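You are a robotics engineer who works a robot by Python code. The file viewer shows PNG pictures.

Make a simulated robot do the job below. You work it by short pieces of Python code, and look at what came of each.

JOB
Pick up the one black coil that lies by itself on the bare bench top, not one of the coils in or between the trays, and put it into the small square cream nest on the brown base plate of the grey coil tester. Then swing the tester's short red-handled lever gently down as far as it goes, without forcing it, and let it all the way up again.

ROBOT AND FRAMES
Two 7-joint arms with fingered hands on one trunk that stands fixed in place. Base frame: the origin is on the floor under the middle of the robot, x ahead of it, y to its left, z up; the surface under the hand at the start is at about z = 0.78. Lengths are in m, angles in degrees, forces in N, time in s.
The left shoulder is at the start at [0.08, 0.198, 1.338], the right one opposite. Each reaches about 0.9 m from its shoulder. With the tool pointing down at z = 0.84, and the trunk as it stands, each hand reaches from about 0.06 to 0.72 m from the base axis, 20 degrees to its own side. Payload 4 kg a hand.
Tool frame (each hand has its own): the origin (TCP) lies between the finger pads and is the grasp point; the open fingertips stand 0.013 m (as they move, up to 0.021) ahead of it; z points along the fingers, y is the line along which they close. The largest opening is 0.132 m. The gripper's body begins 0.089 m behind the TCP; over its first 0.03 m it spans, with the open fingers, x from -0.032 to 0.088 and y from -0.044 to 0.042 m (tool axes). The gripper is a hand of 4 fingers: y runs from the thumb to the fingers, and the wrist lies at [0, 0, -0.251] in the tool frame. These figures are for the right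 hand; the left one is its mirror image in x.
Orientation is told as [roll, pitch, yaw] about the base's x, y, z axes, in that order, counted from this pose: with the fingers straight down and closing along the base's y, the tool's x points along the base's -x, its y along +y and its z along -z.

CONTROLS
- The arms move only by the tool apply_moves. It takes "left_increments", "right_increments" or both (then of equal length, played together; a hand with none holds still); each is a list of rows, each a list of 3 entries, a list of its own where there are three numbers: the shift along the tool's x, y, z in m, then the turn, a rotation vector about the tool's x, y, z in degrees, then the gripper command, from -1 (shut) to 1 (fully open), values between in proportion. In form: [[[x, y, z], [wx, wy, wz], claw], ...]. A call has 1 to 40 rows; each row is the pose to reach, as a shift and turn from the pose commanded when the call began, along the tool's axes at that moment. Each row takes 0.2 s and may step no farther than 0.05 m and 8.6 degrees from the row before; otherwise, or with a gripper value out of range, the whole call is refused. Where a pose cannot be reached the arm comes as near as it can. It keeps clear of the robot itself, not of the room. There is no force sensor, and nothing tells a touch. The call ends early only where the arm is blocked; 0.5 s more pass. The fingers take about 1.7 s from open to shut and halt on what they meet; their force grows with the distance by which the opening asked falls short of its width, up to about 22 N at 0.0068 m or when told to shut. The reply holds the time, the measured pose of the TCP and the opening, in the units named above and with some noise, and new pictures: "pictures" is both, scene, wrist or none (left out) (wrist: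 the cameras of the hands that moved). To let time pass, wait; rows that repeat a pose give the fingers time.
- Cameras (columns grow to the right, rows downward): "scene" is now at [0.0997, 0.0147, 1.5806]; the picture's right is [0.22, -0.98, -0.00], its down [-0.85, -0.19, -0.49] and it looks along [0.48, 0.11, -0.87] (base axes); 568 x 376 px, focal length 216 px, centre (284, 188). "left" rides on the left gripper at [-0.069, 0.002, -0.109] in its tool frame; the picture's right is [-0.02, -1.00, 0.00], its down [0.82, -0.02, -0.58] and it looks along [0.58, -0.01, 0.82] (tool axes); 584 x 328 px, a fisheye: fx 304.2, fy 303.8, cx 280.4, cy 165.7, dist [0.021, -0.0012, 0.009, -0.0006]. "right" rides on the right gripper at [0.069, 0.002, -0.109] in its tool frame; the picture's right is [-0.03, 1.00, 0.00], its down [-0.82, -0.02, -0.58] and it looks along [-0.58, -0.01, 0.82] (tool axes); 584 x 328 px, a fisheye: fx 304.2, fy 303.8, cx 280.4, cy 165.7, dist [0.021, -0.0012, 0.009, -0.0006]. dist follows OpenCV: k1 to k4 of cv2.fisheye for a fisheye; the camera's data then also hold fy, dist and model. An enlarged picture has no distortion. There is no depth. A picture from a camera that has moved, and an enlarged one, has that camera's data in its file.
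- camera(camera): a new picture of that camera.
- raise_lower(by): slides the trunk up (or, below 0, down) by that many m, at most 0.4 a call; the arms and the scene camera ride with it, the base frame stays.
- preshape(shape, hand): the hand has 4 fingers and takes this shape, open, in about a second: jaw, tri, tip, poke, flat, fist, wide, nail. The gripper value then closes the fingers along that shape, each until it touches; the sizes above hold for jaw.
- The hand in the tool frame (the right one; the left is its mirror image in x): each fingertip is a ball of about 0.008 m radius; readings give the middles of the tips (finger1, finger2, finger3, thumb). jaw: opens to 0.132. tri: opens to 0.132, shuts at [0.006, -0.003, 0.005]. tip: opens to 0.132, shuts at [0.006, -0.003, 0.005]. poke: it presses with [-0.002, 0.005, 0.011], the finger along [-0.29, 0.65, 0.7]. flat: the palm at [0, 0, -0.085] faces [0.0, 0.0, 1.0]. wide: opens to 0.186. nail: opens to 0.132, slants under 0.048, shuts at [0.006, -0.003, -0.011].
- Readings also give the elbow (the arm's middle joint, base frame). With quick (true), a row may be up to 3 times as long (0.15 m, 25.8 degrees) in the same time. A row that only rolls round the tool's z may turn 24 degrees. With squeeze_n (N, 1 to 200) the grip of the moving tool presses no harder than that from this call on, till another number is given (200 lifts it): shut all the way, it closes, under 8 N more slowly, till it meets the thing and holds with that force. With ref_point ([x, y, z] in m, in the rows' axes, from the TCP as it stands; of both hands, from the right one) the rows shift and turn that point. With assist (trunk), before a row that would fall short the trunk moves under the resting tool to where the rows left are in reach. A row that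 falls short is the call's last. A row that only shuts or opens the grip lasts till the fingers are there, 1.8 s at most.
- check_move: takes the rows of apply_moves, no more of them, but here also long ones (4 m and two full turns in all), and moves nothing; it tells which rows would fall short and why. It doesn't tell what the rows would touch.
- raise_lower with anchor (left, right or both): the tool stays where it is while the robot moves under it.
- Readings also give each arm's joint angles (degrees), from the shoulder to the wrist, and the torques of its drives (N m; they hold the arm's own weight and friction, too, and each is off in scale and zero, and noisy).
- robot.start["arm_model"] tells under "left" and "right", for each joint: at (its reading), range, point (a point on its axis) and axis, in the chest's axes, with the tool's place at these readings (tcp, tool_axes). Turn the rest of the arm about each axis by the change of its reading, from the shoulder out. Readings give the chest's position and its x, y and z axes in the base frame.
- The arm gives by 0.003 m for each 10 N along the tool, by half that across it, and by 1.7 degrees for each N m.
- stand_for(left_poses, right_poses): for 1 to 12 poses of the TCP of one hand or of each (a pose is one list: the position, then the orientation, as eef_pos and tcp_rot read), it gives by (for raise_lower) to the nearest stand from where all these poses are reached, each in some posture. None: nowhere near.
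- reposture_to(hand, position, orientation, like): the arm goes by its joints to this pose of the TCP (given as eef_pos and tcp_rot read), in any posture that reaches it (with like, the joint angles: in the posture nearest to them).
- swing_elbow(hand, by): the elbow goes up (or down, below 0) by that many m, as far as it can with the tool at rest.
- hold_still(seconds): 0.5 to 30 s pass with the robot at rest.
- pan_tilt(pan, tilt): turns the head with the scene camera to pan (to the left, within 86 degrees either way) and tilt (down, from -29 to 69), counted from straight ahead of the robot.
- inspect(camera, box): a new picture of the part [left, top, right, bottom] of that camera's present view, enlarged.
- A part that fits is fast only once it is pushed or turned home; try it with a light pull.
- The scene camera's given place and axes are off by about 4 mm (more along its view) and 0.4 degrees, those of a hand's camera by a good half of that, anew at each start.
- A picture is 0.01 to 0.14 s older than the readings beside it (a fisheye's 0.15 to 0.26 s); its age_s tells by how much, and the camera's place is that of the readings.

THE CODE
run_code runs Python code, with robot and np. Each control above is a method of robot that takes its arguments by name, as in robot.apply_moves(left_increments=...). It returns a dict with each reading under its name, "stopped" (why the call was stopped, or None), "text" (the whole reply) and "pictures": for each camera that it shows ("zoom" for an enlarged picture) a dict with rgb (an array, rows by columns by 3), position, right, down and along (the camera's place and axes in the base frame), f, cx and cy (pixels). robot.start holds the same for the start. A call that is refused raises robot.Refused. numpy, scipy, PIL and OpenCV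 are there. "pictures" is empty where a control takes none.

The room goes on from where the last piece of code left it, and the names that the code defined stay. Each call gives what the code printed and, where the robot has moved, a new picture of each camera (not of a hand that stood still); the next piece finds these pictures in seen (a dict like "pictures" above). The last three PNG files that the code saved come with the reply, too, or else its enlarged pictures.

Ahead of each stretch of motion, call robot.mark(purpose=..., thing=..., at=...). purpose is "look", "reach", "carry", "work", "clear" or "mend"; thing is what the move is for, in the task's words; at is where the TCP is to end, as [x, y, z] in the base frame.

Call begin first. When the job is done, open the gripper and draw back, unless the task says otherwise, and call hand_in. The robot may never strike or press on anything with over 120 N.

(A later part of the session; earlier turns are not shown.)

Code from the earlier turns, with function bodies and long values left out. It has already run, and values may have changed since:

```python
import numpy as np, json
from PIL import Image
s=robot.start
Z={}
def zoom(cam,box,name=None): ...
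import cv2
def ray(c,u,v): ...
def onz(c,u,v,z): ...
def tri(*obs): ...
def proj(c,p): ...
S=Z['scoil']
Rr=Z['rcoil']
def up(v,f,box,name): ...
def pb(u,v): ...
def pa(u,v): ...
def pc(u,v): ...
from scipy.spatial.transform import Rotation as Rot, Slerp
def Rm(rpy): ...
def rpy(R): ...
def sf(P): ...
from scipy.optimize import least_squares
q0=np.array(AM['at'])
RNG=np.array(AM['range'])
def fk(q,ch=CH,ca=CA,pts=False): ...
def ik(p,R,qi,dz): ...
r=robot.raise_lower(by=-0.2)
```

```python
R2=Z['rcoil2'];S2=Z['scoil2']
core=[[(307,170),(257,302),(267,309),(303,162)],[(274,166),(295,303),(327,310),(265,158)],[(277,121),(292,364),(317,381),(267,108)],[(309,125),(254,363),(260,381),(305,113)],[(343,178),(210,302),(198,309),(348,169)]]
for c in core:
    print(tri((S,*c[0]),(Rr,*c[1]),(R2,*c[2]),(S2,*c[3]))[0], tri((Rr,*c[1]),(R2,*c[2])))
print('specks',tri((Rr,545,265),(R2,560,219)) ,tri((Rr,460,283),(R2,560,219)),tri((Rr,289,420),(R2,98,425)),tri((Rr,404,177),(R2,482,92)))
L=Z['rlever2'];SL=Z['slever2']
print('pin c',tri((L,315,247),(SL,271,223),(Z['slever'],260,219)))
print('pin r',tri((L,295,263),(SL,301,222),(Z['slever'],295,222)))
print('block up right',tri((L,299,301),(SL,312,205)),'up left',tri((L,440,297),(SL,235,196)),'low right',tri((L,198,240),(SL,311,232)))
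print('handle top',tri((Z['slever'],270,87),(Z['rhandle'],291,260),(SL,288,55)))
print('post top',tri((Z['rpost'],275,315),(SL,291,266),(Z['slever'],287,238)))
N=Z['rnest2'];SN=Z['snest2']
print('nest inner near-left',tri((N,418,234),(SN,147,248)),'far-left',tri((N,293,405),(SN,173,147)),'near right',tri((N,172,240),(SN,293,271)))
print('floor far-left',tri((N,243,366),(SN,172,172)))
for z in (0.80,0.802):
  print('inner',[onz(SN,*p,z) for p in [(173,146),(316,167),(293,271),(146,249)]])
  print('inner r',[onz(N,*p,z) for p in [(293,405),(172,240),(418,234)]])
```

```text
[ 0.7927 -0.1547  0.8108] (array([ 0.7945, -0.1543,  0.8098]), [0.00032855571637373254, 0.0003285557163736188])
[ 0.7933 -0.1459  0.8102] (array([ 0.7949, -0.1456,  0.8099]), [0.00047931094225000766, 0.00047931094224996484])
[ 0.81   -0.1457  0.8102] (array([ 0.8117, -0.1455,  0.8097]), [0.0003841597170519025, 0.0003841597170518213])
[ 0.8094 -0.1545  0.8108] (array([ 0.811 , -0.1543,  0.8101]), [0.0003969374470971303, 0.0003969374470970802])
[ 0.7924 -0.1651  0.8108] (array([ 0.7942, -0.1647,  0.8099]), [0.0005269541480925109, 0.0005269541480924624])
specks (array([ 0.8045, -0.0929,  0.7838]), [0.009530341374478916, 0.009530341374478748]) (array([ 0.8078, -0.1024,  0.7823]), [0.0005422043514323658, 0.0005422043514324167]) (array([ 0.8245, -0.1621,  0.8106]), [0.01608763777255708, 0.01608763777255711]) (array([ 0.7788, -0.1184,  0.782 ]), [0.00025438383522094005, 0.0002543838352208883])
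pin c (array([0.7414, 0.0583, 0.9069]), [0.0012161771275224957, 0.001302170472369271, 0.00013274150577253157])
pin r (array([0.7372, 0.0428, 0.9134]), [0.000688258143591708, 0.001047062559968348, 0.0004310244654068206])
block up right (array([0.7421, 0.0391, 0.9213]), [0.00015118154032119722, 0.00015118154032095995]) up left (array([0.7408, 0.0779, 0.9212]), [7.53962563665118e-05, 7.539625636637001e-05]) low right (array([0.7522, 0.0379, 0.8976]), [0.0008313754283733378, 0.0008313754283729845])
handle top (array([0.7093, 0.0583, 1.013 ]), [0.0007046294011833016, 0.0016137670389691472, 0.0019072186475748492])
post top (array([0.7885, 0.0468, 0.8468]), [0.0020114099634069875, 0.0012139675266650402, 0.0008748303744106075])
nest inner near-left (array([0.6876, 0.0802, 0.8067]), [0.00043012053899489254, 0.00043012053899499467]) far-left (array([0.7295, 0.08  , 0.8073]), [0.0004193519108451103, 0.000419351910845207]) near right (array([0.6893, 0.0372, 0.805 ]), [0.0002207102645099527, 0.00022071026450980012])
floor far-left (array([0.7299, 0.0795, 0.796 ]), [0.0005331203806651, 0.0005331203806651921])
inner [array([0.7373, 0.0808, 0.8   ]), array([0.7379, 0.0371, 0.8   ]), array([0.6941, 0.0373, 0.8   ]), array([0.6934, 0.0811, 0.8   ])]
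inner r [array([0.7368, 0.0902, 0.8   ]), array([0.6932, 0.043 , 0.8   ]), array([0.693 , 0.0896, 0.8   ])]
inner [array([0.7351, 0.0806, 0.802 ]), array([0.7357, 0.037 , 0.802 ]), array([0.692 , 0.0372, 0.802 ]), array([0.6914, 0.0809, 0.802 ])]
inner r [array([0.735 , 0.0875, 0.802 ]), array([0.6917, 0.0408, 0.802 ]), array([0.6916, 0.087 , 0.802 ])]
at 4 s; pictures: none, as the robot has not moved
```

```python
C0=np.array([0.803,-0.150])
print('tag',[onz(R2,*p,0.8095)[:2]-C0 for p in [(164,316),(200,330),(231,294),(195,286)]])
print('flange',[onz(R2,*p,0.807)[:2]-C0 for p in [(191,350),(391,305),(300,266),(280,399),(375,275),(215,388),(360,380)]])
last=r
def meas(r=None):
    r=r or last
    return np.array(r['right_eef_pos']),Rm(r['right_tcp_rot'])
cmd={'p':meas()[0],'R':meas()[1],'g':1.0}
def rows_from(poses):
    p0,Q0=cmd['p'],cmd['R']
    return [[(Q0.T@(p-p0)).tolist(),Rot.from_matrix(Q0.T@Q).as_rotvec(degrees=True).tolist(),float(g)] for p,Q,g in poses]
def ease(n):
    t=np.arange(1,n+1)/n;return 0.5-0.5*np.cos(np.pi*t)
def bez(pts,t):
    pts=[np.array(p,float) for p in pts]
    while len(pts)>1: pts=[a*(1-t)+b*t for a,b in zip(pts[:-1],pts[1:])]
    return pts[0]
def path(via,R1,g1,n):
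    sl=Slerp([0,1],Rot.from_matrix([cmd['R'],R1]))
    return [(bez([cmd['p']]+list(via),t),sl(min(t,1)).as_matrix(),cmd['g']+(g1-cmd['g'])*t) for t in ease(n)]
def check(poses):
    try: print(robot.check_move(right_increments=rows_from(poses))['text'])
    except robot.Refused as e: print('refused',e)
def go(poses,**k):
    global last
    k.setdefault('pictures','none')
    r=robot.apply_moves(right_increments=rows_from(poses),**k);last=r
    cmd['p'],cmd['R'],cmd['g']=poses[-1]
    print('stopped',r['stopped'],'t',r['t'])
    print('cmd',cmd['p'],rpy(cmd['R']))
    for key in ('right_eef_pos','right_tcp_rot','right_finger_gap','right_fingertips','right_joint angles','right_joint torques','chest position'): print(key,r[key])
    if r['stopped']: print(r['text'])
    return r
RG=Rm([0,-37,25]);PIN=np.array([0.018,0,0.005])
G=np.array([0.803,-0.150,0.801])
pg=G-RG@PIN;pre=pg-RG[:,2]*0.06
print(pg,pre)
dz=last['chest position'][2]-1.338
print(ik(pg,RG,q0,dz))
ps=path([pre],RG,0.0,12)
check(ps+[(pg,RG,0.0)])
check([(pg,RG,0),(np.array([0.7087,0.0585,0.814])-RG@PIN,RG,0)])
```

```text
tag [array([-0.0069, -0.0191]), array([-0.0036, -0.0136]), array([-0.0117, -0.0095]), array([-0.0136, -0.0149])]
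flange [array([ 0.0042, -0.0142]), array([-0.0055,  0.0152]), array([-0.0146,  0.0008]), array([0.0165, 0.0003]), array([-0.0123,  0.0121]), array([ 0.0135, -0.01  ]), array([0.0121, 0.0123])]
[ 0.8133 -0.1452  0.8158] [ 0.7806 -0.1605  0.8637]
(array([ -0.9429,  58.7825, -12.1254,  60.9024, 164.    ,  88.3635,  41.5217]), np.float64(15.166900957495875))
right hand would fall short: row 13 (row 13: joint 5 at its end (1 is at the shoulder); short by 0.06 m and 0.0 degrees; another posture of the arm reaches the last pose; with assist the robot looks for a place from which the rows are in reach)
right fingertips at the last pose, as now bent (base frame): [[0.772, -0.083, 0.802], [0.798, -0.071, 0.824], [0.86, -0.205, 0.824], [0.834, -0.218, 0.802]]
right hand would fall short: row 1, 2 (row 1: joint 5 at its end (1 is at the shoulder); short by 0.026 m and 5.0 degrees; another posture of the arm reaches the last pose; with assist the robot looks for a place from which the rows are in reach)
right fingertips at the last pose, as now bent (base frame): [[0.677, 0.125, 0.815], [0.703, 0.137, 0.837], [0.766, 0.003, 0.837], [0.74, -0.009, 0.815]]
at 4 s; pictures: scene
```

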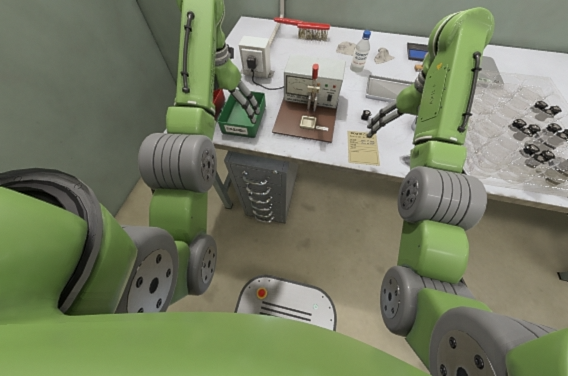

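```python
qn=np.array(last['right_joint angles'])
def ikm(p,R,qi,dz,lim5=160):
    ch=np.array([0.0024,0,1.338+dz]);lo=RNG[:,0]+3;hi=RNG[:,1]-3;hi[4]=lim5
    def f(q):
        a,B=fk(q,ch)
        return np.r_[(a-p)*1000,Rot.from_matrix(B@R.T).as_rotvec(degrees=True)*3,(q-qi)*0.003]
    r=least_squares(f,np.clip(qi,lo+.01,hi-.01),bounds=(lo,hi))
    return np.round(r.x),round(np.linalg.norm(r.fun[:6]),2)
qs=np.array([-5,39,32,30,155,78,73.])
for dz in (-0.195,-0.245,-0.295):
  for pit in (-32,-37):
    for yaw in (5,10,15,20):
        Q=Rm([0,pit,yaw]);print(dz,pit,yaw,*ikm(G+[0.002,0,0]-Q@PIN,Q,qs,dz,162))
for pit,yaw in ((-35,10),(-35,13),(-35,16),(-37,13),(-32,13)):
    Q=Rm([0,pit,yaw]);pg=G+[0.002,0,0]-Q@PIN;pre=pg-Q[:,2]*0.06
    ps=path([pre],Q,0.0,12)+[(pg-Q[:,2]*d,Q,0) for d in (0.04,0.02,0)]
    print(pit,yaw);check(ps)
```

```text
-0.195 -32 5 [ -4.  50.  24.  23. 159.  77.  67.] 0.0
-0.195 -32 10 [ -3.  51.  21.  27. 162.  79.  60.] 0.0
-0.195 -32 15 [ -2.  64. -12.  52. 162.  86.  52.] 1.38
-0.195 -32 20 [ -2.  64. -12.  52. 162.  87.  47.] 8.14
-0.195 -37 5 [ -3.  41.  30.  29. 160.  75.  67.] 0.0
-0.195 -37 10 [ -2.  47.  12.  46. 162.  81.  59.] 0.0
-0.195 -37 15 [ -2.  58. -12.  61. 162.  85.  53.] 5.6
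-0.195 -37 20 [ -2.  59. -12.  60. 162.  86.  48.] 13.21
-0.245 -32 5 [ -4.  51.  29.  23. 156.  84.  64.] 0.0
-0.245 -32 10 [ -3.  52.  29.  23. 160.  84.  58.] 0.0
-0.245 -32 15 [ -2.  53.  23.  28. 162.  87.  51.] 0.0
-0.245 -32 20 [ -1.  67. -11.  53. 162.  94.  43.] 0.05
-0.245 -37 5 [ -3.  43.  34.  29. 158.  82.  65.] 0.0
-0.245 -37 10 [ -2.  43.  34.  29. 161.  82.  59.] 0.0
-0.245 -37 15 [ -1.  51.  11.  50. 162.  90.  50.] 0.0
-0.245 -37 20 [ -1.  62. -12.  63. 162.  94.  44.] 5.4
-0.295 -32 5 [ -4.  54.  32.  22. 154.  90.  62.] 0.0
-0.295 -32 10 [ -3.  55.  32.  21. 157.  90.  56.] 0.0
-0.295 -32 15 [ -2.  55.  31.  21. 161.  91.  50.] 0.0
-0.295 -32 20 [ -1.  58.  23.  28. 162.  94.  43.] 0.0
-0.295 -37 5 [ -3.  45.  38.  28. 155.  88.  63.] 0.0
-0.295 -37 10 [ -2.  46.  37.  28. 159.  88.  57.] 0.0
-0.295 -37 15 [ -1.  47.  34.  31. 162.  90.  50.] 0.0
-0.295 -37 20 [ -0.  56.   8.  52. 162.  98.  42.] 0.0
-35 10
every row is in reach
right fingertips at the last pose, as now bent (base frame): [[0.792, -0.078, 0.802], [0.821, -0.072, 0.823], [0.847, -0.218, 0.823], [0.818, -0.223, 0.802]]
-35 13
every row is in reach
right fingertips at the last pose, as now bent (base frame): [[0.788, -0.078, 0.802], [0.817, -0.072, 0.823], [0.85, -0.216, 0.823], [0.822, -0.223, 0.802]]
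-35 16
every row is in reach
right fingertips at the last pose, as now bent (base frame): [[0.785, -0.079, 0.802], [0.813, -0.071, 0.823], [0.854, -0.213, 0.823], [0.825, -0.222, 0.802]]
-37 13
every row is in reach
right fingertips at the last pose, as now bent (base frame): [[0.788, -0.078, 0.802], [0.816, -0.072, 0.824], [0.85, -0.216, 0.824], [0.822, -0.223, 0.802]]
-32 13
every row is in reach
right fingertips at the last pose, as now bent (base frame): [[0.788, -0.078, 0.802], [0.818, -0.072, 0.822], [0.851, -0.216, 0.822], [0.822, -0.223, 0.802]]
at 4 s; pictures: scene
```

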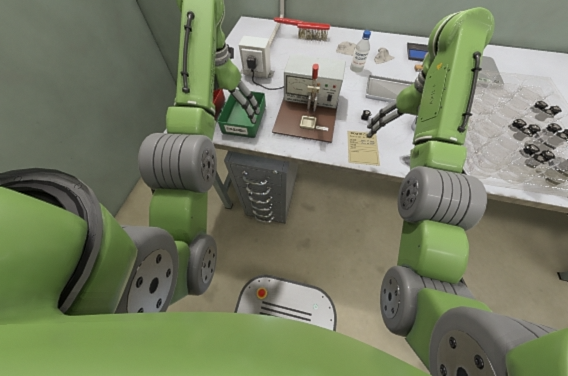

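```python
P0=s['pictures']
cup=tri((P0['scene'],400,152),(P0['right'],193,161))[0];print('cup top',cup)
print('metal tray near edge',onz(P0['right'],210,199,0.80),onz(P0['right'],316,201,0.80))
assert cup[1]<-0.29
RG=Rm([0,-34,12]);G=np.array([0.805,-0.150,0.801])
pg=G-RG@PIN;pre=pg-RG[:,2]*0.05
robot.mark(purpose='reach',thing='the lone black coil',at=pg.tolist())
ps=path([np.array([0.72,-0.17,0.905]),pre],RG,-0.1,12)
r=go(ps)
```

```text
cup top [ 0.798  -0.3528  0.8263]
metal tray near edge [ 0.9025 -0.3468  0.8   ] [ 0.9113 -0.1488  0.8   ]
stopped None t 7.4
cmd [ 0.7895 -0.1533  0.8567] [ -0. -34.  12.]
right_eef_pos [0.789, -0.1541, 0.8574]
right_tcp_rot [0.1, -34.1, 11.9]
right_finger_gap 0.0583
right_fingertips [[0.0184, 0.0361, 0.0052], [-0.0178, 0.0367, 0.0066], [-0.0179, -0.0377, 0.0065], [0.0181, -0.0384, 0.005]]
right_joint angles [-1.5, 39.4, 27.7, 46.9, 156.8, 96.3, 51.2]
right_joint torques [0.15, 18.68, 18.77, 8.9, 0.01, -0.58, -0.14]
chest position [0.0034, 0.0002, 1.1397]
at 7 s; pictures: scene, right
```

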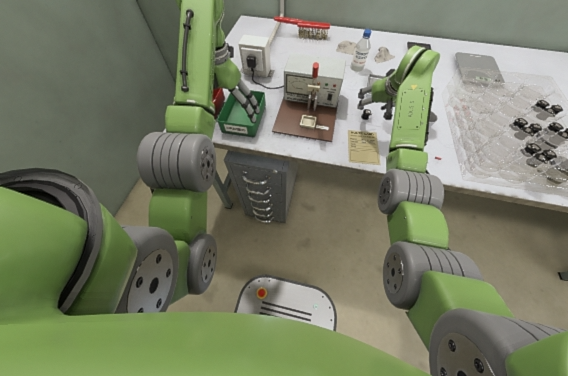

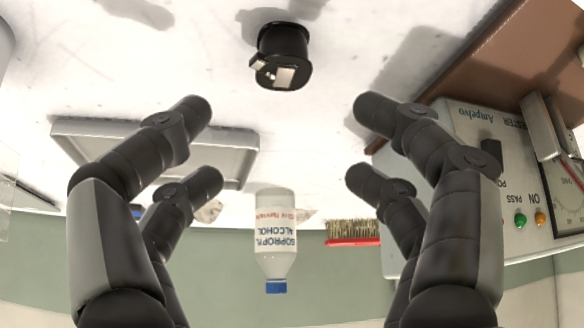

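```python
Z['r3']=seen['right']
a=zoom('right',[235,10,330,105],'rcoil3')
a=zoom('right',[500,80,584,200],'rpost3')
a=zoom('scene',[348,65,420,130],'shand3')
```

```text
rcoil3 {'position': array([ 0.6744, -0.1757,  0.9105]), 'right': array([-0.1846,  0.9827,  0.0159]), 'down': array([0.3509, 0.0509, 0.935 ]), 'along': array([ 0.918 ,  0.1782, -0.3543]), 'f': 1613.8, 'cx': 279.2, 'cy': 910.4, 'age_s': 0.212, 'rgb': (584, 584, 3)}
rpost3 {'position': array([ 0.6744, -0.1757,  0.9105]), 'right': array([-0.1846,  0.9827,  0.0159]), 'down': array([0.3509, 0.0509, 0.935 ]), 'along': array([ 0.918 ,  0.1782, -0.3543]), 'f': 888.6, 'cx': -771.6, 'cy': 409.1, 'age_s': 0.212, 'rgb': (584, 584, 3)}
shand3 {'position': array([0.0994, 0.0148, 1.3821]), 'right': array([ 0.2177, -0.976 , -0.0004]), 'down': array([-0.8527, -0.1899, -0.4866]), 'along': array([ 0.4749,  0.1063, -0.8736]), 'f': 1250.1, 'cx': -294.5, 'cy': 711.5, 'age_s': 0.043, 'rgb': (376, 568, 3)}
at 7 s; pictures: 044_zoom.png, 045_zoom.png, 046_zoom.png
```

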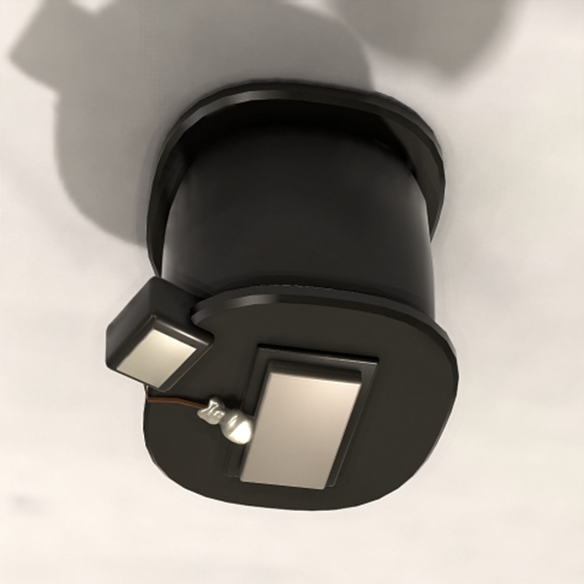

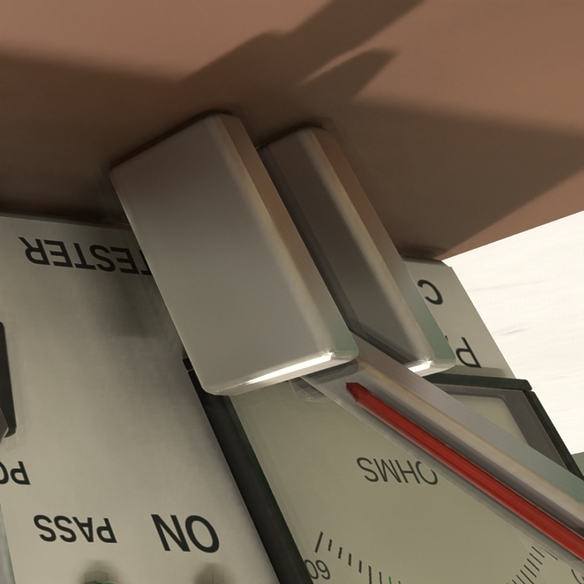

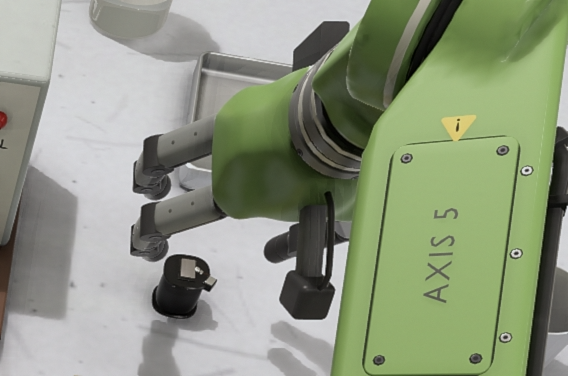

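```python
R3=Z['rcoil3']
c3=[(270,372),(361,383),(324,489),(241,481),(158,358)]
for c,d in zip(core,c3):
    print(tri((Rr,*c[1]),(R2,*c[2]),(R3,*d)),tri((R2,*c[2]),(R3,*d))[0])
print('flange top near', onz(R3,270,305,0.8065),'far',onz(R3,285,510,0.8065),'l',onz(R3,459,372,0.8065),'r',onz(R3,143,425,0.8065))
for z in (0.778,0.78,0.782): print('bottom near',onz(R3,275,83,z))
p,Q=meas()
im=Image.fromarray(Z['r3']['rgb']).resize((1168,656),Image.BICUBIC);a=np.array(im)
for f in last['right_fingertips']:
    w=p+Q@np.array(f);u=proj(Z['r3'],w);d=np.linalg.norm(w-Z['r3']['position'])
    cv2.circle(a,(int(u[0]*2+1),int(u[1]*2+1)),int(2*304*0.008/d),(255,0,0),1)
Image.fromarray(a).save('a.png')
RP=Z['rpost3']
def ony(c,u,v,y):
    o,d=ray(c,u,v);return o+d*(y-o[1])/d[1]
print('post side',[ony(RP,*q,0.044) for q in [(110,168),(218,114),(335,360),(205,392)]])
print('bar',[ony(RP,*q,0.053) for q in [(305,378),(584,575),(360,366),(584,515)]])
```

```text
(array([ 0.7937, -0.1538,  0.811 ]), [0.0009641489829449638, 0.0005434749021012539, 0.0013526248271772917]) [ 0.8348 -0.1454  0.7772]
(array([ 0.7938, -0.1452,  0.8112]), [0.0011149703659497426, 0.0004319070715664872, 0.0012971591059169575]) [ 0.7671 -0.1512  0.8329]
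(array([ 0.8106, -0.1451,  0.8111]), [0.0009989491566570338, 0.0005169153467651093, 0.0012795423561768094]) [ 0.7645 -0.1549  0.8452]
(array([ 0.81  , -0.1538,  0.8113]), [0.0010091382248725766, 0.0005292701013718217, 0.001317758705586189]) [ 0.7986 -0.1553  0.8197]
(array([ 0.7939, -0.1642,  0.8105]), [0.0011622933649549686, 0.0003791218085218608, 0.0013535960096373474]) [ 0.8252 -0.1595  0.7849]
flange top near [ 0.7905 -0.1531  0.8065] far [ 0.8217 -0.1457  0.8065] l [ 0.7965 -0.1333  0.8065] r [ 0.8096 -0.1626  0.8065]
bottom near [ 0.7918 -0.1519  0.778 ]
bottom near [ 0.79   -0.1523  0.78  ]
bottom near [ 0.7882 -0.1527  0.782 ]
post side [array([0.7977, 0.044 , 0.7963]), array([0.7787, 0.044 , 0.7973]), array([0.7794, 0.044 , 0.8499]), array([0.7982, 0.044 , 0.8485])]
bar [array([0.7885, 0.053 , 0.849 ]), array([0.7696, 0.053 , 0.8894]), array([0.7811, 0.053 , 0.8497]), array([0.7665, 0.053 , 0.8808])]
at 7 s; pictures: a.png
```

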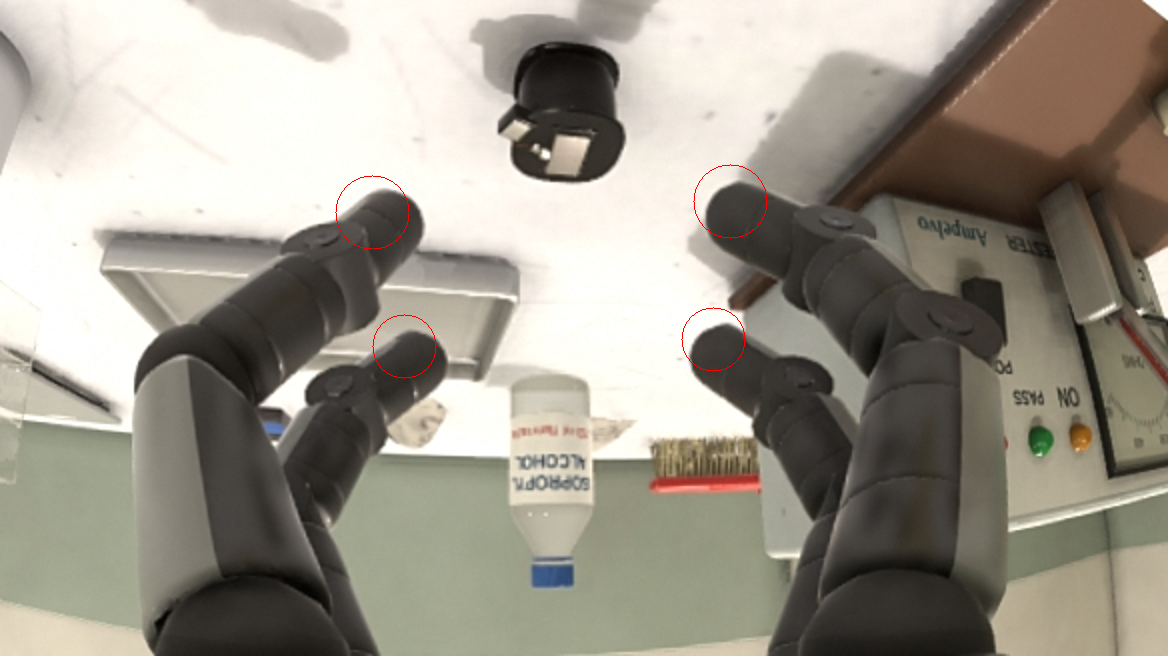

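```python
a=zoom('right',[160,75,230,145],'tipL');a=zoom('right',[340,75,410,145],'tipR')
for nm,fi in (('tipL',3),('tipR',0)):
    c=Z[nm];w=p+Q@np.array(last['right_fingertips'][fi]);u=proj(c,w)
    a=(((c['rgb']/255.)**0.7)*255).astype(np.uint8).copy()
    # outline of the ball
    dd=w-c['position'];D=np.linalg.norm(dd);dd/=D;e1=np.cross(dd,[0,0,1]);e1/=np.linalg.norm(e1);e2=np.cross(dd,e1)
    pts=np.array([proj(c,w+0.008*(np.cos(t)*e1+np.sin(t)*e2)) for t in np.linspace(0,2*np.pi,60)]).astype(np.int32)
    cv2.polylines(a,[pts],True,(255,0,0),1);print(nm,u,D)
    Image.fromarray(a).save(nm+'.png')
```

```text
tipL {'position': array([ 0.6744, -0.1757,  0.9105]), 'right': array([-0.1846,  0.9827,  0.0159]), 'down': array([0.3509, 0.0509, 0.935 ]), 'along': array([ 0.918 ,  0.1782, -0.3543]), 'f': 2178.6, 'cx': 941.5, 'cy': 719.1, 'age_s': 0.212, 'rgb': (584, 584, 3)}
tipR {'position': array([ 0.6744, -0.1757,  0.9105]), 'right': array([-0.1846,  0.9827,  0.0159]), 'down': array([0.3509, 0.0509, 0.935 ]), 'along': array([ 0.918 ,  0.1782, -0.3543]), 'f': 2178.6, 'cx': -431.9, 'cy': 723.0, 'age_s': 0.212, 'rgb': (584, 584, 3)}
tipL [234.4653 270.0573] 0.1308772624512764
tipR [195.3622 233.9919] 0.12873984345958103
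at 7 s; pictures: tipL.png, tipR.png
```

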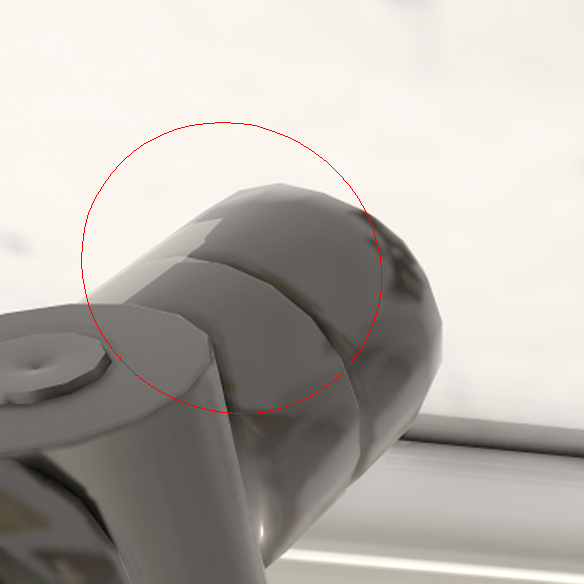

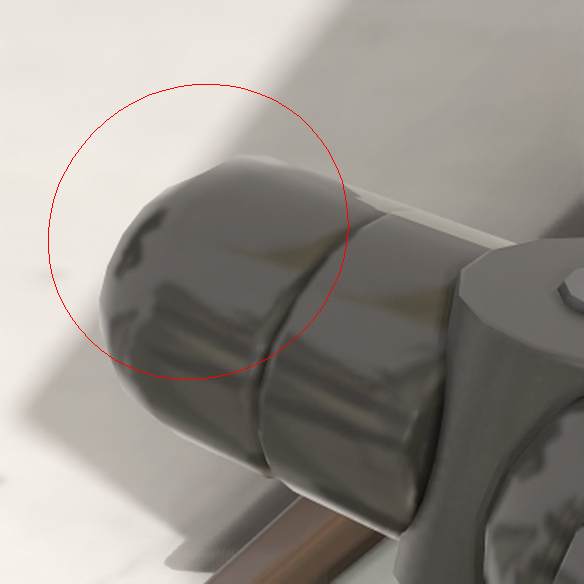

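```python
def corr(c,x):
    B=np.array([c['right'],c['down'],c['along']]).T
    B2=B@Rot.from_rotvec(np.radians(x[3:6])).as_matrix()
    d=dict(c);d['position']=np.array(c['position'])+B@x[:3]*1e-3;d['right'],d['down'],d['along']=B2.T
    return d
isS=lambda c:c['position'][0]<0.2
OBS={}
for i,(c,d) in enumerate(zip(core,c3)): OBS['core%d'%i]=[(S,*c[0]),(Rr,*c[1]),(R2,*c[2]),(S2,*c[3]),(R3,*d)]
OBS['sp1']=[(S,103,167),(Rr,460,283),(R2,560,219),(S2,48,180)]
OBS['sp2']=[(S,246,90),(Rr,289,420),(S2,216,96)]
OBS['sp3']=[(Rr,404,177),(R2,482,92)]
OBS['plr']=[(Z['s0'],296,310),(Z['rt'],74,130)]
OBS['pll']=[(Z['s0'],111,277),(Z['rt'],360,123)]
OBS['lab1']=[(Z['snest'],316,250),(Z['rnest'],219,331),(SN,333,264)]
OBS['lab2']=[(Z['snest'],419,292),(Z['rnest'],64,290),(SN,478,318)]
OBS['nNL']=[(N,418,234),(SN,147,248),(Z['snest'],*pc(140,425))]
OBS['nFL']=[(N,293,405),(SN,173,147),(Z['snest'],*pc(215,97))]
OBS['nNR']=[(N,172,240),(SN,293,271),(Z['snest'],*pc(548,497))]
OBS['nFR']=[(SN,316,167),(Z['snest'],*pc(617,163))]
OBS['floorFL']=[(N,243,366),(SN,172,172)]
OBS['pinc']=[(L,315,247),(SL,271,223),(Z['slever'],260,219)]
OBS['pinr']=[(L,295,263),(SL,301,222),(Z['slever'],295,222)]
OBS['handle']=[(Z['slever'],270,87),(Z['rhandle'],291,260),(SL,288,55)]
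OBS['postfoot']=[(Z['rpost'],163,160),(RP,218,114),(SN,317,82)]
OBS['posttop']=[(Z['rpost'],268,287),(RP,335,358)]
OBS['posttopb']=[(Z['rpost'],248,358),(RP,205,392)]
KNOWN=[(Z['tipL'],294,332,p+Q@np.array(last['right_fingertips'][3])),(Z['tipR'],247,305,p+Q@np.array(last['right_fingertips'][0]))]
def pts_for(x):
    out={}
    for k,ob in OBS.items():
        out[k]=tri(*[(corr(c,x[6:12] if isS(c) else x[:6]),u,v) for c,u,v in ob])[0]
    return out
def res(x):
    P_=pts_for(x);r=[]
    for k,ob in OBS.items():
        for c,u,v in ob:
            o,d=ray(corr(c,x[6:12] if isS(c) else x[:6]),u,v);e=P_[k]-o
            r+=list((e-d*(d@e))*1000/1.0)
    for c,u,v,w in KNOWN:
        o,d=ray(corr(c,x[:6]),u,v);e=w-o;r+=list((e-d*(d@e))*1000/0.6)
    r+=list(x/np.array([2.2]*3+[.25]*3+[4,4,6]+[.4]*3))
    return np.array(r)
sol=least_squares(res,np.zeros(12));X=sol.x;print(X,sol.cost,0.5*(res(np.zeros(12))**2).sum())
PP=pts_for(X)
for k,v in PP.items(): print(k,v)
print('coil',np.mean([PP['core%d'%i] for i in range(4)],0))
```

```text
[-3.5327 -3.3063 -1.5864 -0.0405  0.2314  0.1235  1.3369  2.5002  8.1107  0.1421  0.1533 -0.1114] 10.944968771729318 105.68314077255872
core0 [ 0.7914 -0.1561  0.8093]
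core1 [ 0.7918 -0.1473  0.8089]
core2 [ 0.8087 -0.1471  0.8088]
core3 [ 0.8082 -0.1559  0.8093]
core4 [ 0.7912 -0.1664  0.8092]
sp1 [ 0.8049 -0.1038  0.7816]
sp2 [ 0.8447 -0.1428  0.7809]
sp3 [ 0.776  -0.1199  0.7811]
plr [ 0.6406 -0.0418  0.7921]
pll [0.6404 0.1772 0.7914]
lab1 [0.7037 0.0241 0.7928]
lab2 [ 0.6906 -0.0204  0.7943]
nNL [0.6831 0.0769 0.808 ]
nFL [0.7253 0.077  0.8085]
nNR [0.6851 0.0346 0.8057]
nFR [0.7281 0.0345 0.8061]
floorFL [0.7256 0.0764 0.7972]
pinc [0.7379 0.0556 0.9072]
pinr [0.7338 0.0404 0.9135]
handle [0.7057 0.0561 1.0123]
postfoot [0.7756 0.0402 0.7959]
posttop [0.7759 0.0395 0.848 ]
posttopb [0.7954 0.0418 0.8462]
coil [ 0.8    -0.1516  0.8091]
at 7 s; pictures: none, as the robot has not moved
```

```python
def cR(c): return corr(c,X[:6])
def cS(c): return corr(c,X[6:])
G=np.array([0.8022,-0.1502,0.8002]);pg=G-RG@PIN
robot.mark(purpose='reach',thing='the lone black coil',at=pg.tolist())
r=go(path([pg],RG,-0.2,6))
p,Q=meas();print([p+Q@np.array(f) for f in last['right_fingertips']])
a=zoom('right',[190,45,380,175],'rg')
a=zoom('scene',[345,85,400,130],'sg')
```

```text
stopped None t 9.0
cmd [ 0.8141 -0.1477  0.8144] [  0. -34.  12.]
right_eef_pos [0.8133, -0.1471, 0.8138]
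right_tcp_rot [0.1, -33.9, 12.0]
right_finger_gap 0.0534
right_fingertips [[0.0181, 0.0342, 0.0052], [-0.0182, 0.0343, 0.0054], [-0.017, -0.0347, 0.005], [0.0186, -0.0344, 0.0057]]
right_joint angles [-1.9, 46.2, 18.3, 39.9, 161.7, 84.1, 55.5]
right_joint torques [-0.38, 18.65, 19.08, 9.44, -0.02, -0.62, -0.13]
chest position [0.0036, 0.0002, 1.1397]
[array([ 0.7943, -0.1162,  0.7994]), array([ 0.8239, -0.1098,  0.8195]), array([ 0.8371, -0.1775,  0.8191]), array([ 0.8085, -0.1833,  0.7986])]
rg {'position': array([ 0.6983, -0.1713,  0.8665]), 'right': array([-0.1848,  0.9827,  0.0152]), 'down': array([0.3515, 0.0516, 0.9347]), 'along': array([ 0.9178,  0.1781, -0.355 ]), 'f': 859.4, 'cx': 276.7, 'cy': 464.6, 'age_s': 0.225, 'rgb': (584, 584, 3)}
sg {'position': array([0.0997, 0.0148, 1.382 ]), 'right': array([ 0.2177, -0.976 , -0.0005]), 'down': array([-0.8528, -0.1899, -0.4865]), 'along': array([ 0.4747,  0.1063, -0.8737]), 'f': 1805.6, 'cx': -455.5, 'cy': 860.6, 'age_s': 0.023, 'rgb': (376, 568, 3)}
at 9 s; pictures: scene, right, 050_zoom.png, 051_zoom.png
```

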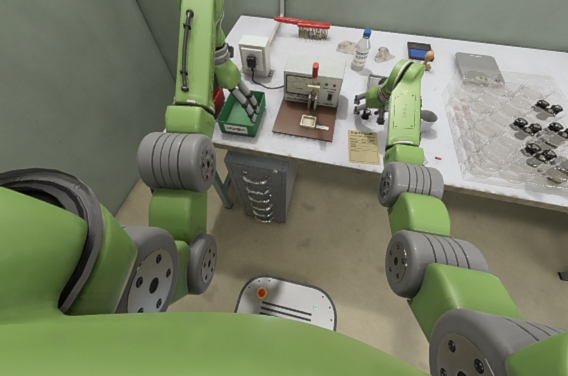

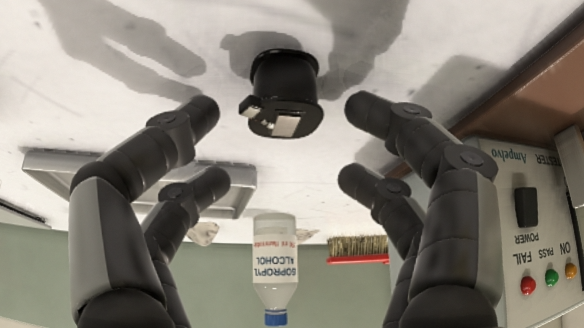

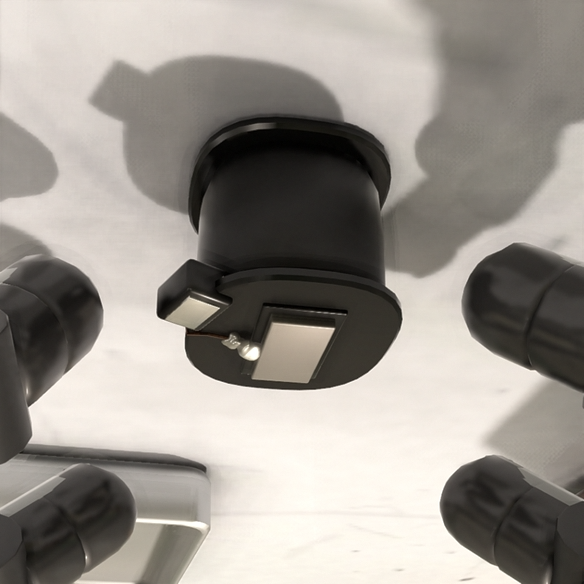

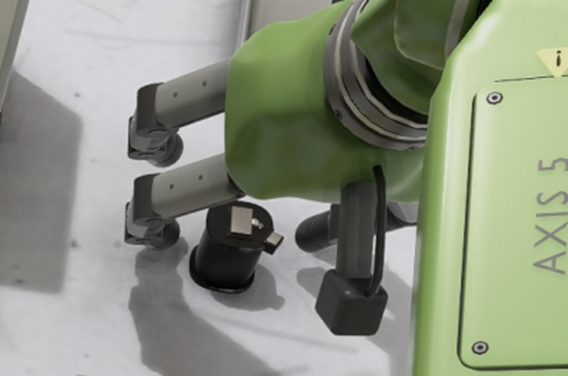

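```python
R4=cR(Z['rg'])
c4=[(271,322),(335,329),(309,383),(251,378),(189,314)]
pp=[tri((cR(Rr),*c[1]),(cR(R2),*c[2]),(cR(R3),*d),(R4,*e)) for c,d,e in zip(core,c3,c4)]
for x in pp: print(x)
print(np.mean([x[0] for x in pp[:4]],0))
print([onz(R4,*e,0.809) for e in c4],np.mean([onz(R4,*e,0.809) for e in c4[:4]],0))
for fi in (0,3): print(proj(R4,p+Q@np.array(last['right_fingertips'][fi])))
print('bottom',onz(R4,285,117,0.781))
```

```text
(array([ 0.7931, -0.1559,  0.8073]), [0.0003296128462432743, 0.0004968460395647721, 0.0005481549007695658, 0.0008051134424436935])
(array([ 0.7937, -0.147 ,  0.8071]), [0.00029993381000102204, 0.0006121309961602508, 0.00048387886157942454, 0.0007893471984248879])
(array([ 0.8106, -0.1469,  0.8069]), [0.00035762095642210954, 0.0005831992265011668, 0.0005208690895942997, 0.0007763550885687844])
(array([ 0.8099, -0.1558,  0.8073]), [0.0003940401907372368, 0.0005840449605392927, 0.0006512297413431506, 0.0009412508537586636])
(array([ 0.7926, -0.1665,  0.8074]), [0.00023678759268318993, 0.0005356484721929523, 0.0005995248758788678, 0.0009677389283295664])
[ 0.8018 -0.1514  0.8071]
[array([ 0.7891, -0.1572,  0.809 ]), array([ 0.7895, -0.1488,  0.809 ]), array([ 0.8052, -0.1486,  0.809 ]), array([ 0.8049, -0.1572,  0.809 ]), array([ 0.7887, -0.1675,  0.809 ])] [ 0.7972 -0.1529  0.809 ]
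[544.0437 304.7771]
[ 68.3982 312.5939]
bottom [ 0.7839 -0.1558  0.781 ]
at 9 s; pictures: none, as the robot has not moved
```

```python
r=go([(cmd['p'],cmd['R'],-1.0)],squeeze_n=10)
p,Q=meas();print([p+Q@np.array(f) for f in last['right_fingertips']])
a=zoom('right',[190,45,380,175],'rg2')
```

```text
stopped None t 10.7
cmd [ 0.8141 -0.1477  0.8144] [  0. -34.  12.]
right_eef_pos [0.8131, -0.1471, 0.8139]
right_tcp_rot [0.1, -33.9, 12.0]
right_finger_gap 0.0249
right_fingertips [[0.018, 0.0234, 0.0059], [-0.0178, 0.0138, 0.0056], [-0.0185, -0.0147, 0.0054], [0.0182, -0.0239, 0.0055]]
right_joint angles [-1.9, 46.2, 18.3, 40.0, 161.7, 84.1, 55.5]
right_joint torques [-0.06, 18.98, 18.98, 8.96, -0.03, -0.67, -0.11]
chest position [0.0036, 0.0003, 1.1397]
[array([ 0.7968, -0.1266,  0.799 ]), array([ 0.8277, -0.1299,  0.8192]), array([ 0.8341, -0.1576,  0.8197]), array([ 0.8063, -0.173 ,  0.7991])]
rg2 {'position': array([ 0.6982, -0.1712,  0.8666]), 'right': array([-0.1846,  0.9827,  0.0153]), 'down': array([0.3511, 0.0513, 0.9349]), 'along': array([ 0.918 ,  0.1779, -0.3546]), 'f': 859.4, 'cx': 276.7, 'cy': 464.6, 'age_s': 0.221, 'rgb': (584, 584, 3)}
at 11 s; pictures: scene, right, 054_zoom.png
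```

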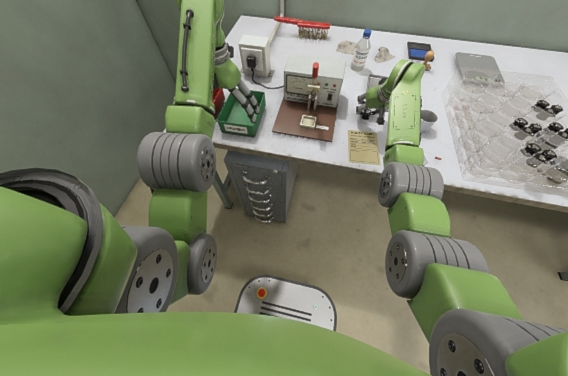

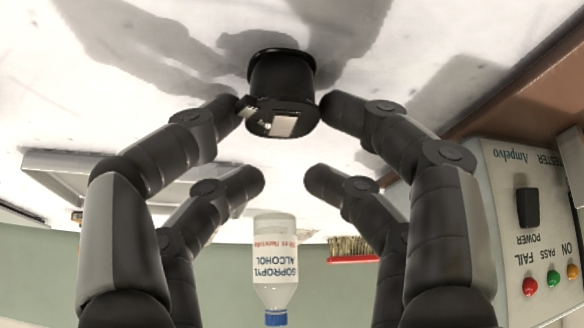

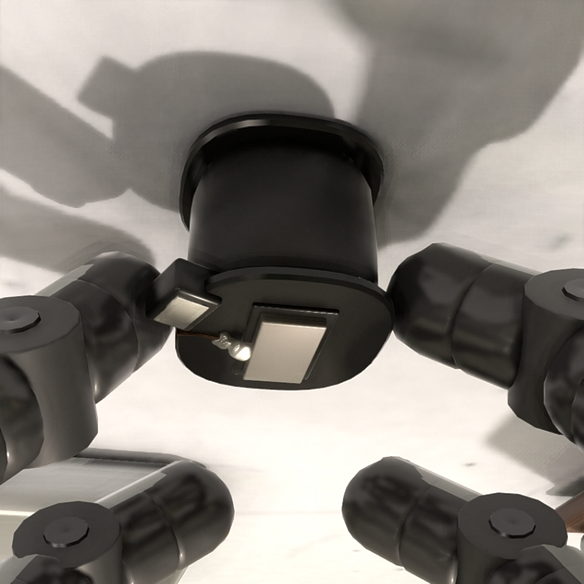

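```python
R5=cR(Z['rg2'])
c5=[(262,321),(326,328),(301,383),(243,378),(180,313)]
A=np.array([onz(R4,*e,0.8071) for e in c4]);B=np.array([onz(R5,*e,0.8071) for e in c5])
print(A,B,sep='\n')
def yaw_of(A):
    d=(A[2]-A[1])+(A[3]-A[0]);e=(A[1]-A[0])+(A[2]-A[3])
    return np.degrees(np.arctan2(d[1],d[0])),np.degrees(np.arctan2(-e[0],e[1]))
print(yaw_of(A),yaw_of(B),yaw_of(np.array([x[0] for x in pp])))
Cnow=np.array([0.8018,-0.1514,0.8071])+B[:4].mean(0)-A[:4].mean(0);print('core top',Cnow)
CIN=Q.T@(Cnow-p);print('in tool',CIN)
NEST=np.array([0.7065,0.0558])
RN=Rm([0,-34,12.5])
hover=np.r_[NEST[0]-0.003,NEST[1],0.8071+0.034]-RN@CIN
p0=cmd['p']
via=[p0+[0,0,0.075],p0+[-0.11,-0.005,0.05],hover+[-0.015,-0.08,0.008],hover]
ps=path(via,RN,-1,17)
for a,b,g in ps: print(a+b@PIN)
check(ps)
```

```text
[[ 0.7923 -0.1566  0.8071]
 [ 0.7927 -0.1479  0.8071]
 [ 0.809  -0.1477  0.8071]
 [ 0.8086 -0.1565  0.8071]
 [ 0.7919 -0.1672  0.8071]]
[[ 0.7924 -0.1576  0.8071]
 [ 0.7928 -0.149   0.8071]
 [ 0.8094 -0.1487  0.8071]
 [ 0.809  -0.1576  0.8071]
 [ 0.792  -0.1683  0.8071]]
(np.float64(0.36701896493548114), np.float64(-2.6103682496253047)) (np.float64(0.5096703704728639), np.float64(-2.653517875229991)) (np.float64(0.4942740132274138), np.float64(-4.18091099134826))
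core top [ 0.802  -0.1525  0.8071]
in tool [ 0.0137 -0.0029 -0.001 ]
[ 0.8022 -0.1502  0.8027]
[ 0.8015 -0.1502  0.8097]
[ 0.7989 -0.1501  0.8195]
[ 0.7928 -0.1495  0.8301]
[ 0.7824 -0.1474  0.8396]
[ 0.7681 -0.1423  0.8464]
[ 0.7512 -0.1325  0.85  ]
[ 0.734  -0.1169  0.8507]
[ 0.7189 -0.0954  0.8492]
[ 0.7076 -0.0691  0.8465]
[ 0.7006 -0.0404  0.8434]
[ 0.6976 -0.0122  0.8405]
[0.6975 0.013  0.838 ]
[0.699  0.0332 0.8361]
[0.7008 0.0475 0.8348]
[0.7022 0.0559 0.834 ]
[0.7027 0.0586 0.8337]
every row is in reach
right fingertips at the last pose, as now bent (base frame): [[0.698, 0.081, 0.834], [0.729, 0.078, 0.855], [0.735, 0.051, 0.855], [0.708, 0.035, 0.835]]
at 11 s; pictures: scene
```

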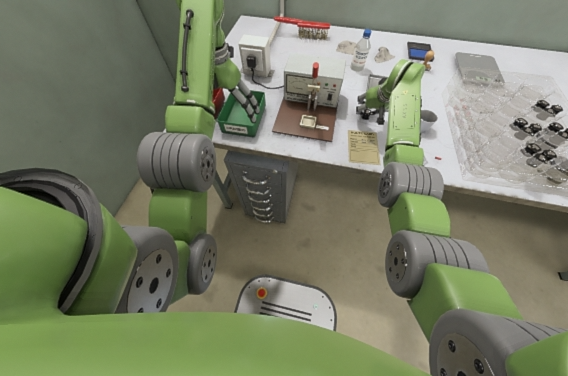

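```python
# refit, with the fingertips placed from the camera's own nominal mount (no pose noise)
def tool_from_cam(c):
    Bt=np.array([[-0.027,1,0],[-0.817,-0.021,-0.577],[-0.577,-0.015,0.817]]).T
    U,_,V=np.linalg.svd(Bt);Bt=U@V
    Bw=np.array([c['right'],c['down'],c['along']]).T
    Qc=Bw@Bt.T;return c['position']-Qc@np.array([0.069,0.002,-0.109]),Qc
for c in (Z['r2'],Z['r3'],Z['rg'],Z['rg2']): a,b=tool_from_cam(c);print(a,rpy(b))
a3,b3=tool_from_cam(Z['tipL'])
KNOWN=[(Z['tipL'],294,332,a3+b3@np.array([0.018,-0.0373,0.0053])),(Z['tipR'],247,305,a3+b3@np.array([0.018,0.0373,0.0053]))]
for i,e in enumerate(c4): OBS['core%d'%i].append((Z['rg'],*e))
sol=least_squares(res,np.zeros(12));X=sol.x;print(X,sol.cost)
PP=pts_for(X)
for k,v in PP.items(): print(k,v)
print('coil',np.mean([PP['core%d'%i] for i in range(4)],0),'nest',np.mean([PP[k] for k in ('nNL','nFL','nNR','nFR')],0))
```

```text
[ 0.6017 -0.2064  0.9119] [-0.0246  0.0458 -0.0428]
[ 0.7904 -0.1532  0.8588] [  0.0789 -34.0281  11.8522]
[ 0.8143 -0.1489  0.8147] [  0.0364 -33.9842  11.8861]
[ 0.8142 -0.1488  0.8148] [  0.0435 -34.0107  11.8679]
[-1.8761 -1.3962 -0.6682 -0.0301  0.2522  0.0699  0.7451  1.1147  8.9377  0.1745  0.1124 -0.168 ] 11.015509059551878
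core0 [ 0.794  -0.1542  0.8089]
core1 [ 0.7943 -0.1454  0.8087]
core2 [ 0.8112 -0.1452  0.8086]
core3 [ 0.811  -0.154   0.8088]
core4 [ 0.794  -0.1647  0.8087]
sp1 [ 0.8071 -0.102   0.7817]
sp2 [ 0.847  -0.1409  0.7808]
sp3 [ 0.7779 -0.1181  0.7814]
plr [ 0.6426 -0.04    0.7922]
pll [0.6422 0.179  0.7914]
lab1 [0.7057 0.0259 0.7929]
lab2 [ 0.6926 -0.0186  0.7944]
nNL [0.6849 0.0788 0.8081]
nFL [0.7272 0.0789 0.8086]
nNR [0.687  0.0364 0.8059]
nFR [0.7302 0.0364 0.806 ]
floorFL [0.7275 0.0783 0.7974]
pinc [0.7397 0.0575 0.9073]
pinr [0.7356 0.0422 0.9137]
handle [0.7076 0.0579 1.0125]
postfoot [0.7767 0.0418 0.797 ]
posttop [0.7766 0.0403 0.8496]
posttopb [0.796  0.0427 0.8478]
coil [ 0.8026 -0.1497  0.8088] nest [0.7073 0.0576 0.8071]
at 11 s; pictures: none, as the robot has not moved
```

```python
grasp_cmd=cmd['p'].copy()
place=grasp_cmd+np.array([-0.0955,0.2084,0.016])
hover=place+[-0.003,0,0.018]
robot.mark(purpose='carry',thing='the black coil, to the cream nest',at=place.tolist())
via=[p0+[0,0,0.075],p0+[-0.11,-0.005,0.05],hover+[-0.015,-0.08,0.008],hover]
r=go(path(via,RG,-1,17))
a=zoom('right',[190,15,380,175],'rh')
a=zoom('scene',[285,85,345,140],'sh')
```

```text
stopped None t 14.4
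cmd [0.7156 0.0607 0.8484] [  0. -34.  12.]
right_eef_pos [0.7152, 0.0618, 0.8498]
right_tcp_rot [0.0, -33.9, 12.0]
right_finger_gap 0.0
right_fingertips [[0.0182, 0.005, 0.0053], [-0.0177, 0.0052, 0.006], [-0.0182, -0.0055, 0.0059], [0.018, -0.0058, 0.0045]]
right_joint angles [-24.9, 32.7, 30.5, 53.7, 141.6, 100.7, 70.6]
right_joint torques [0.0, 16.89, 18.31, 9.13, -0.19, -0.91, -0.13]
chest position [0.004, 0.0013, 1.1393]
rh {'position': array([0.5994, 0.0389, 0.9037]), 'right': array([-0.1856,  0.9825,  0.0146]), 'down': array([0.3506, 0.0523, 0.9351]), 'along': array([ 0.918 ,  0.1788, -0.3541]), 'f': 833.1, 'cx': 276.7, 'cy': 511.2, 'age_s': 0.229, 'rgb': (584, 584, 3)}
sh {'position': array([0.0991, 0.0158, 1.3821]), 'right': array([ 0.2177, -0.976 ,  0.0003]), 'down': array([-0.8526, -0.1903, -0.4867]), 'along': array([ 0.4751,  0.1057, -0.8736]), 'f': 1477.3, 'cx': 72.1, 'cy': 704.1, 'age_s': 0.027, 'rgb': (376, 568, 3)}
at 14 s; pictures: scene, right, 059_zoom.png, 060_zoom.png
```

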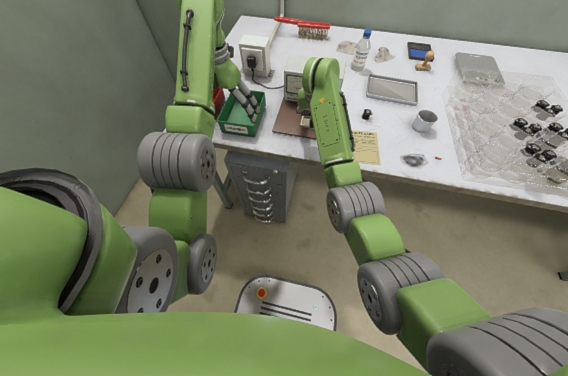

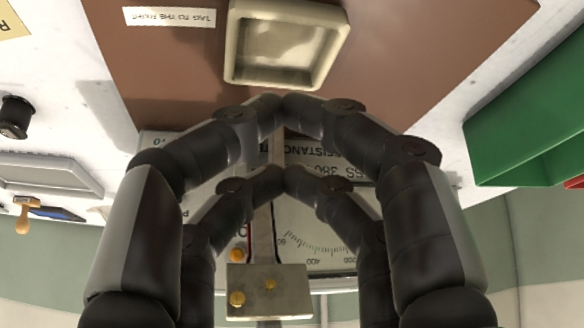

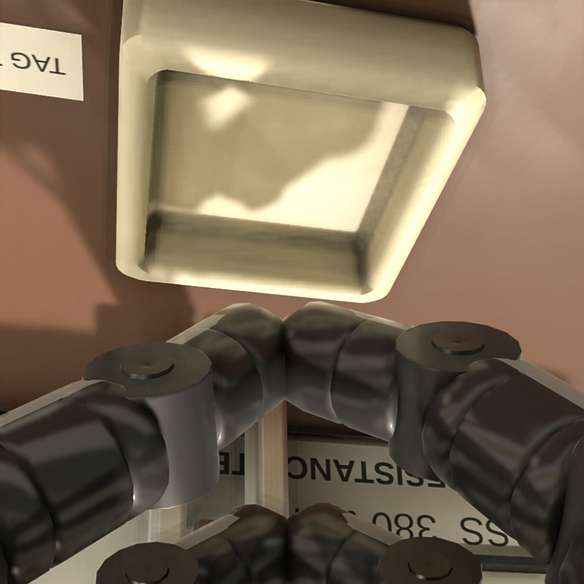

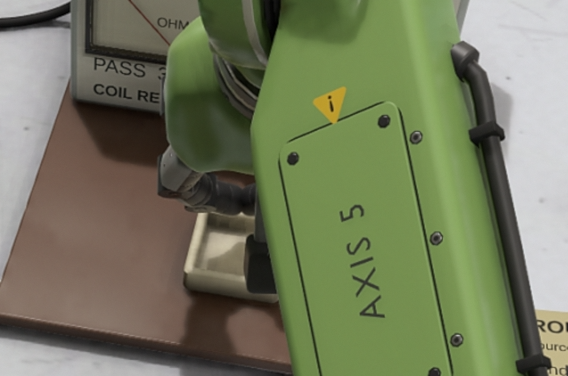

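```python
Z['r6']=seen['right']
a=zoom('scene',[350,103,384,126],'scoil6')
a=zoom('right',[0,85,55,150],'rcoil6')
a=zoom('right',[215,245,325,328],'rblock6')
```

```text
scoil6 {'position': array([0.0991, 0.0158, 1.3821]), 'right': array([ 0.2177, -0.976 ,  0.0003]), 'down': array([-0.8526, -0.1903, -0.4867]), 'along': array([ 0.4751,  0.1057, -0.8736]), 'f': 3457.6, 'cx': -1044.0, 'cy': 1364.0, 'age_s': 0.027, 'rgb': (376, 568, 3)}
rcoil6 {'position': array([0.5994, 0.0389, 0.9037]), 'right': array([-0.1856,  0.9825,  0.0146]), 'down': array([0.3506, 0.0523, 0.9351]), 'along': array([ 0.918 ,  0.1788, -0.3541]), 'f': 1427.0, 'cx': 1867.2, 'cy': 605.5, 'age_s': 0.229, 'rgb': (584, 584, 3)}
rblock6 {'position': array([0.5994, 0.0389, 0.9037]), 'right': array([-0.1856,  0.9825,  0.0146]), 'down': array([0.3506, 0.0523, 0.9351]), 'along': array([ 0.918 ,  0.1788, -0.3541]), 'f': 1450.8, 'cx': 348.5, 'cy': -334.7, 'age_s': 0.229, 'rgb': (584, 584, 3)}
at 14 s; pictures: 062_zoom.png, 063_zoom.png, 064_zoom.png
```

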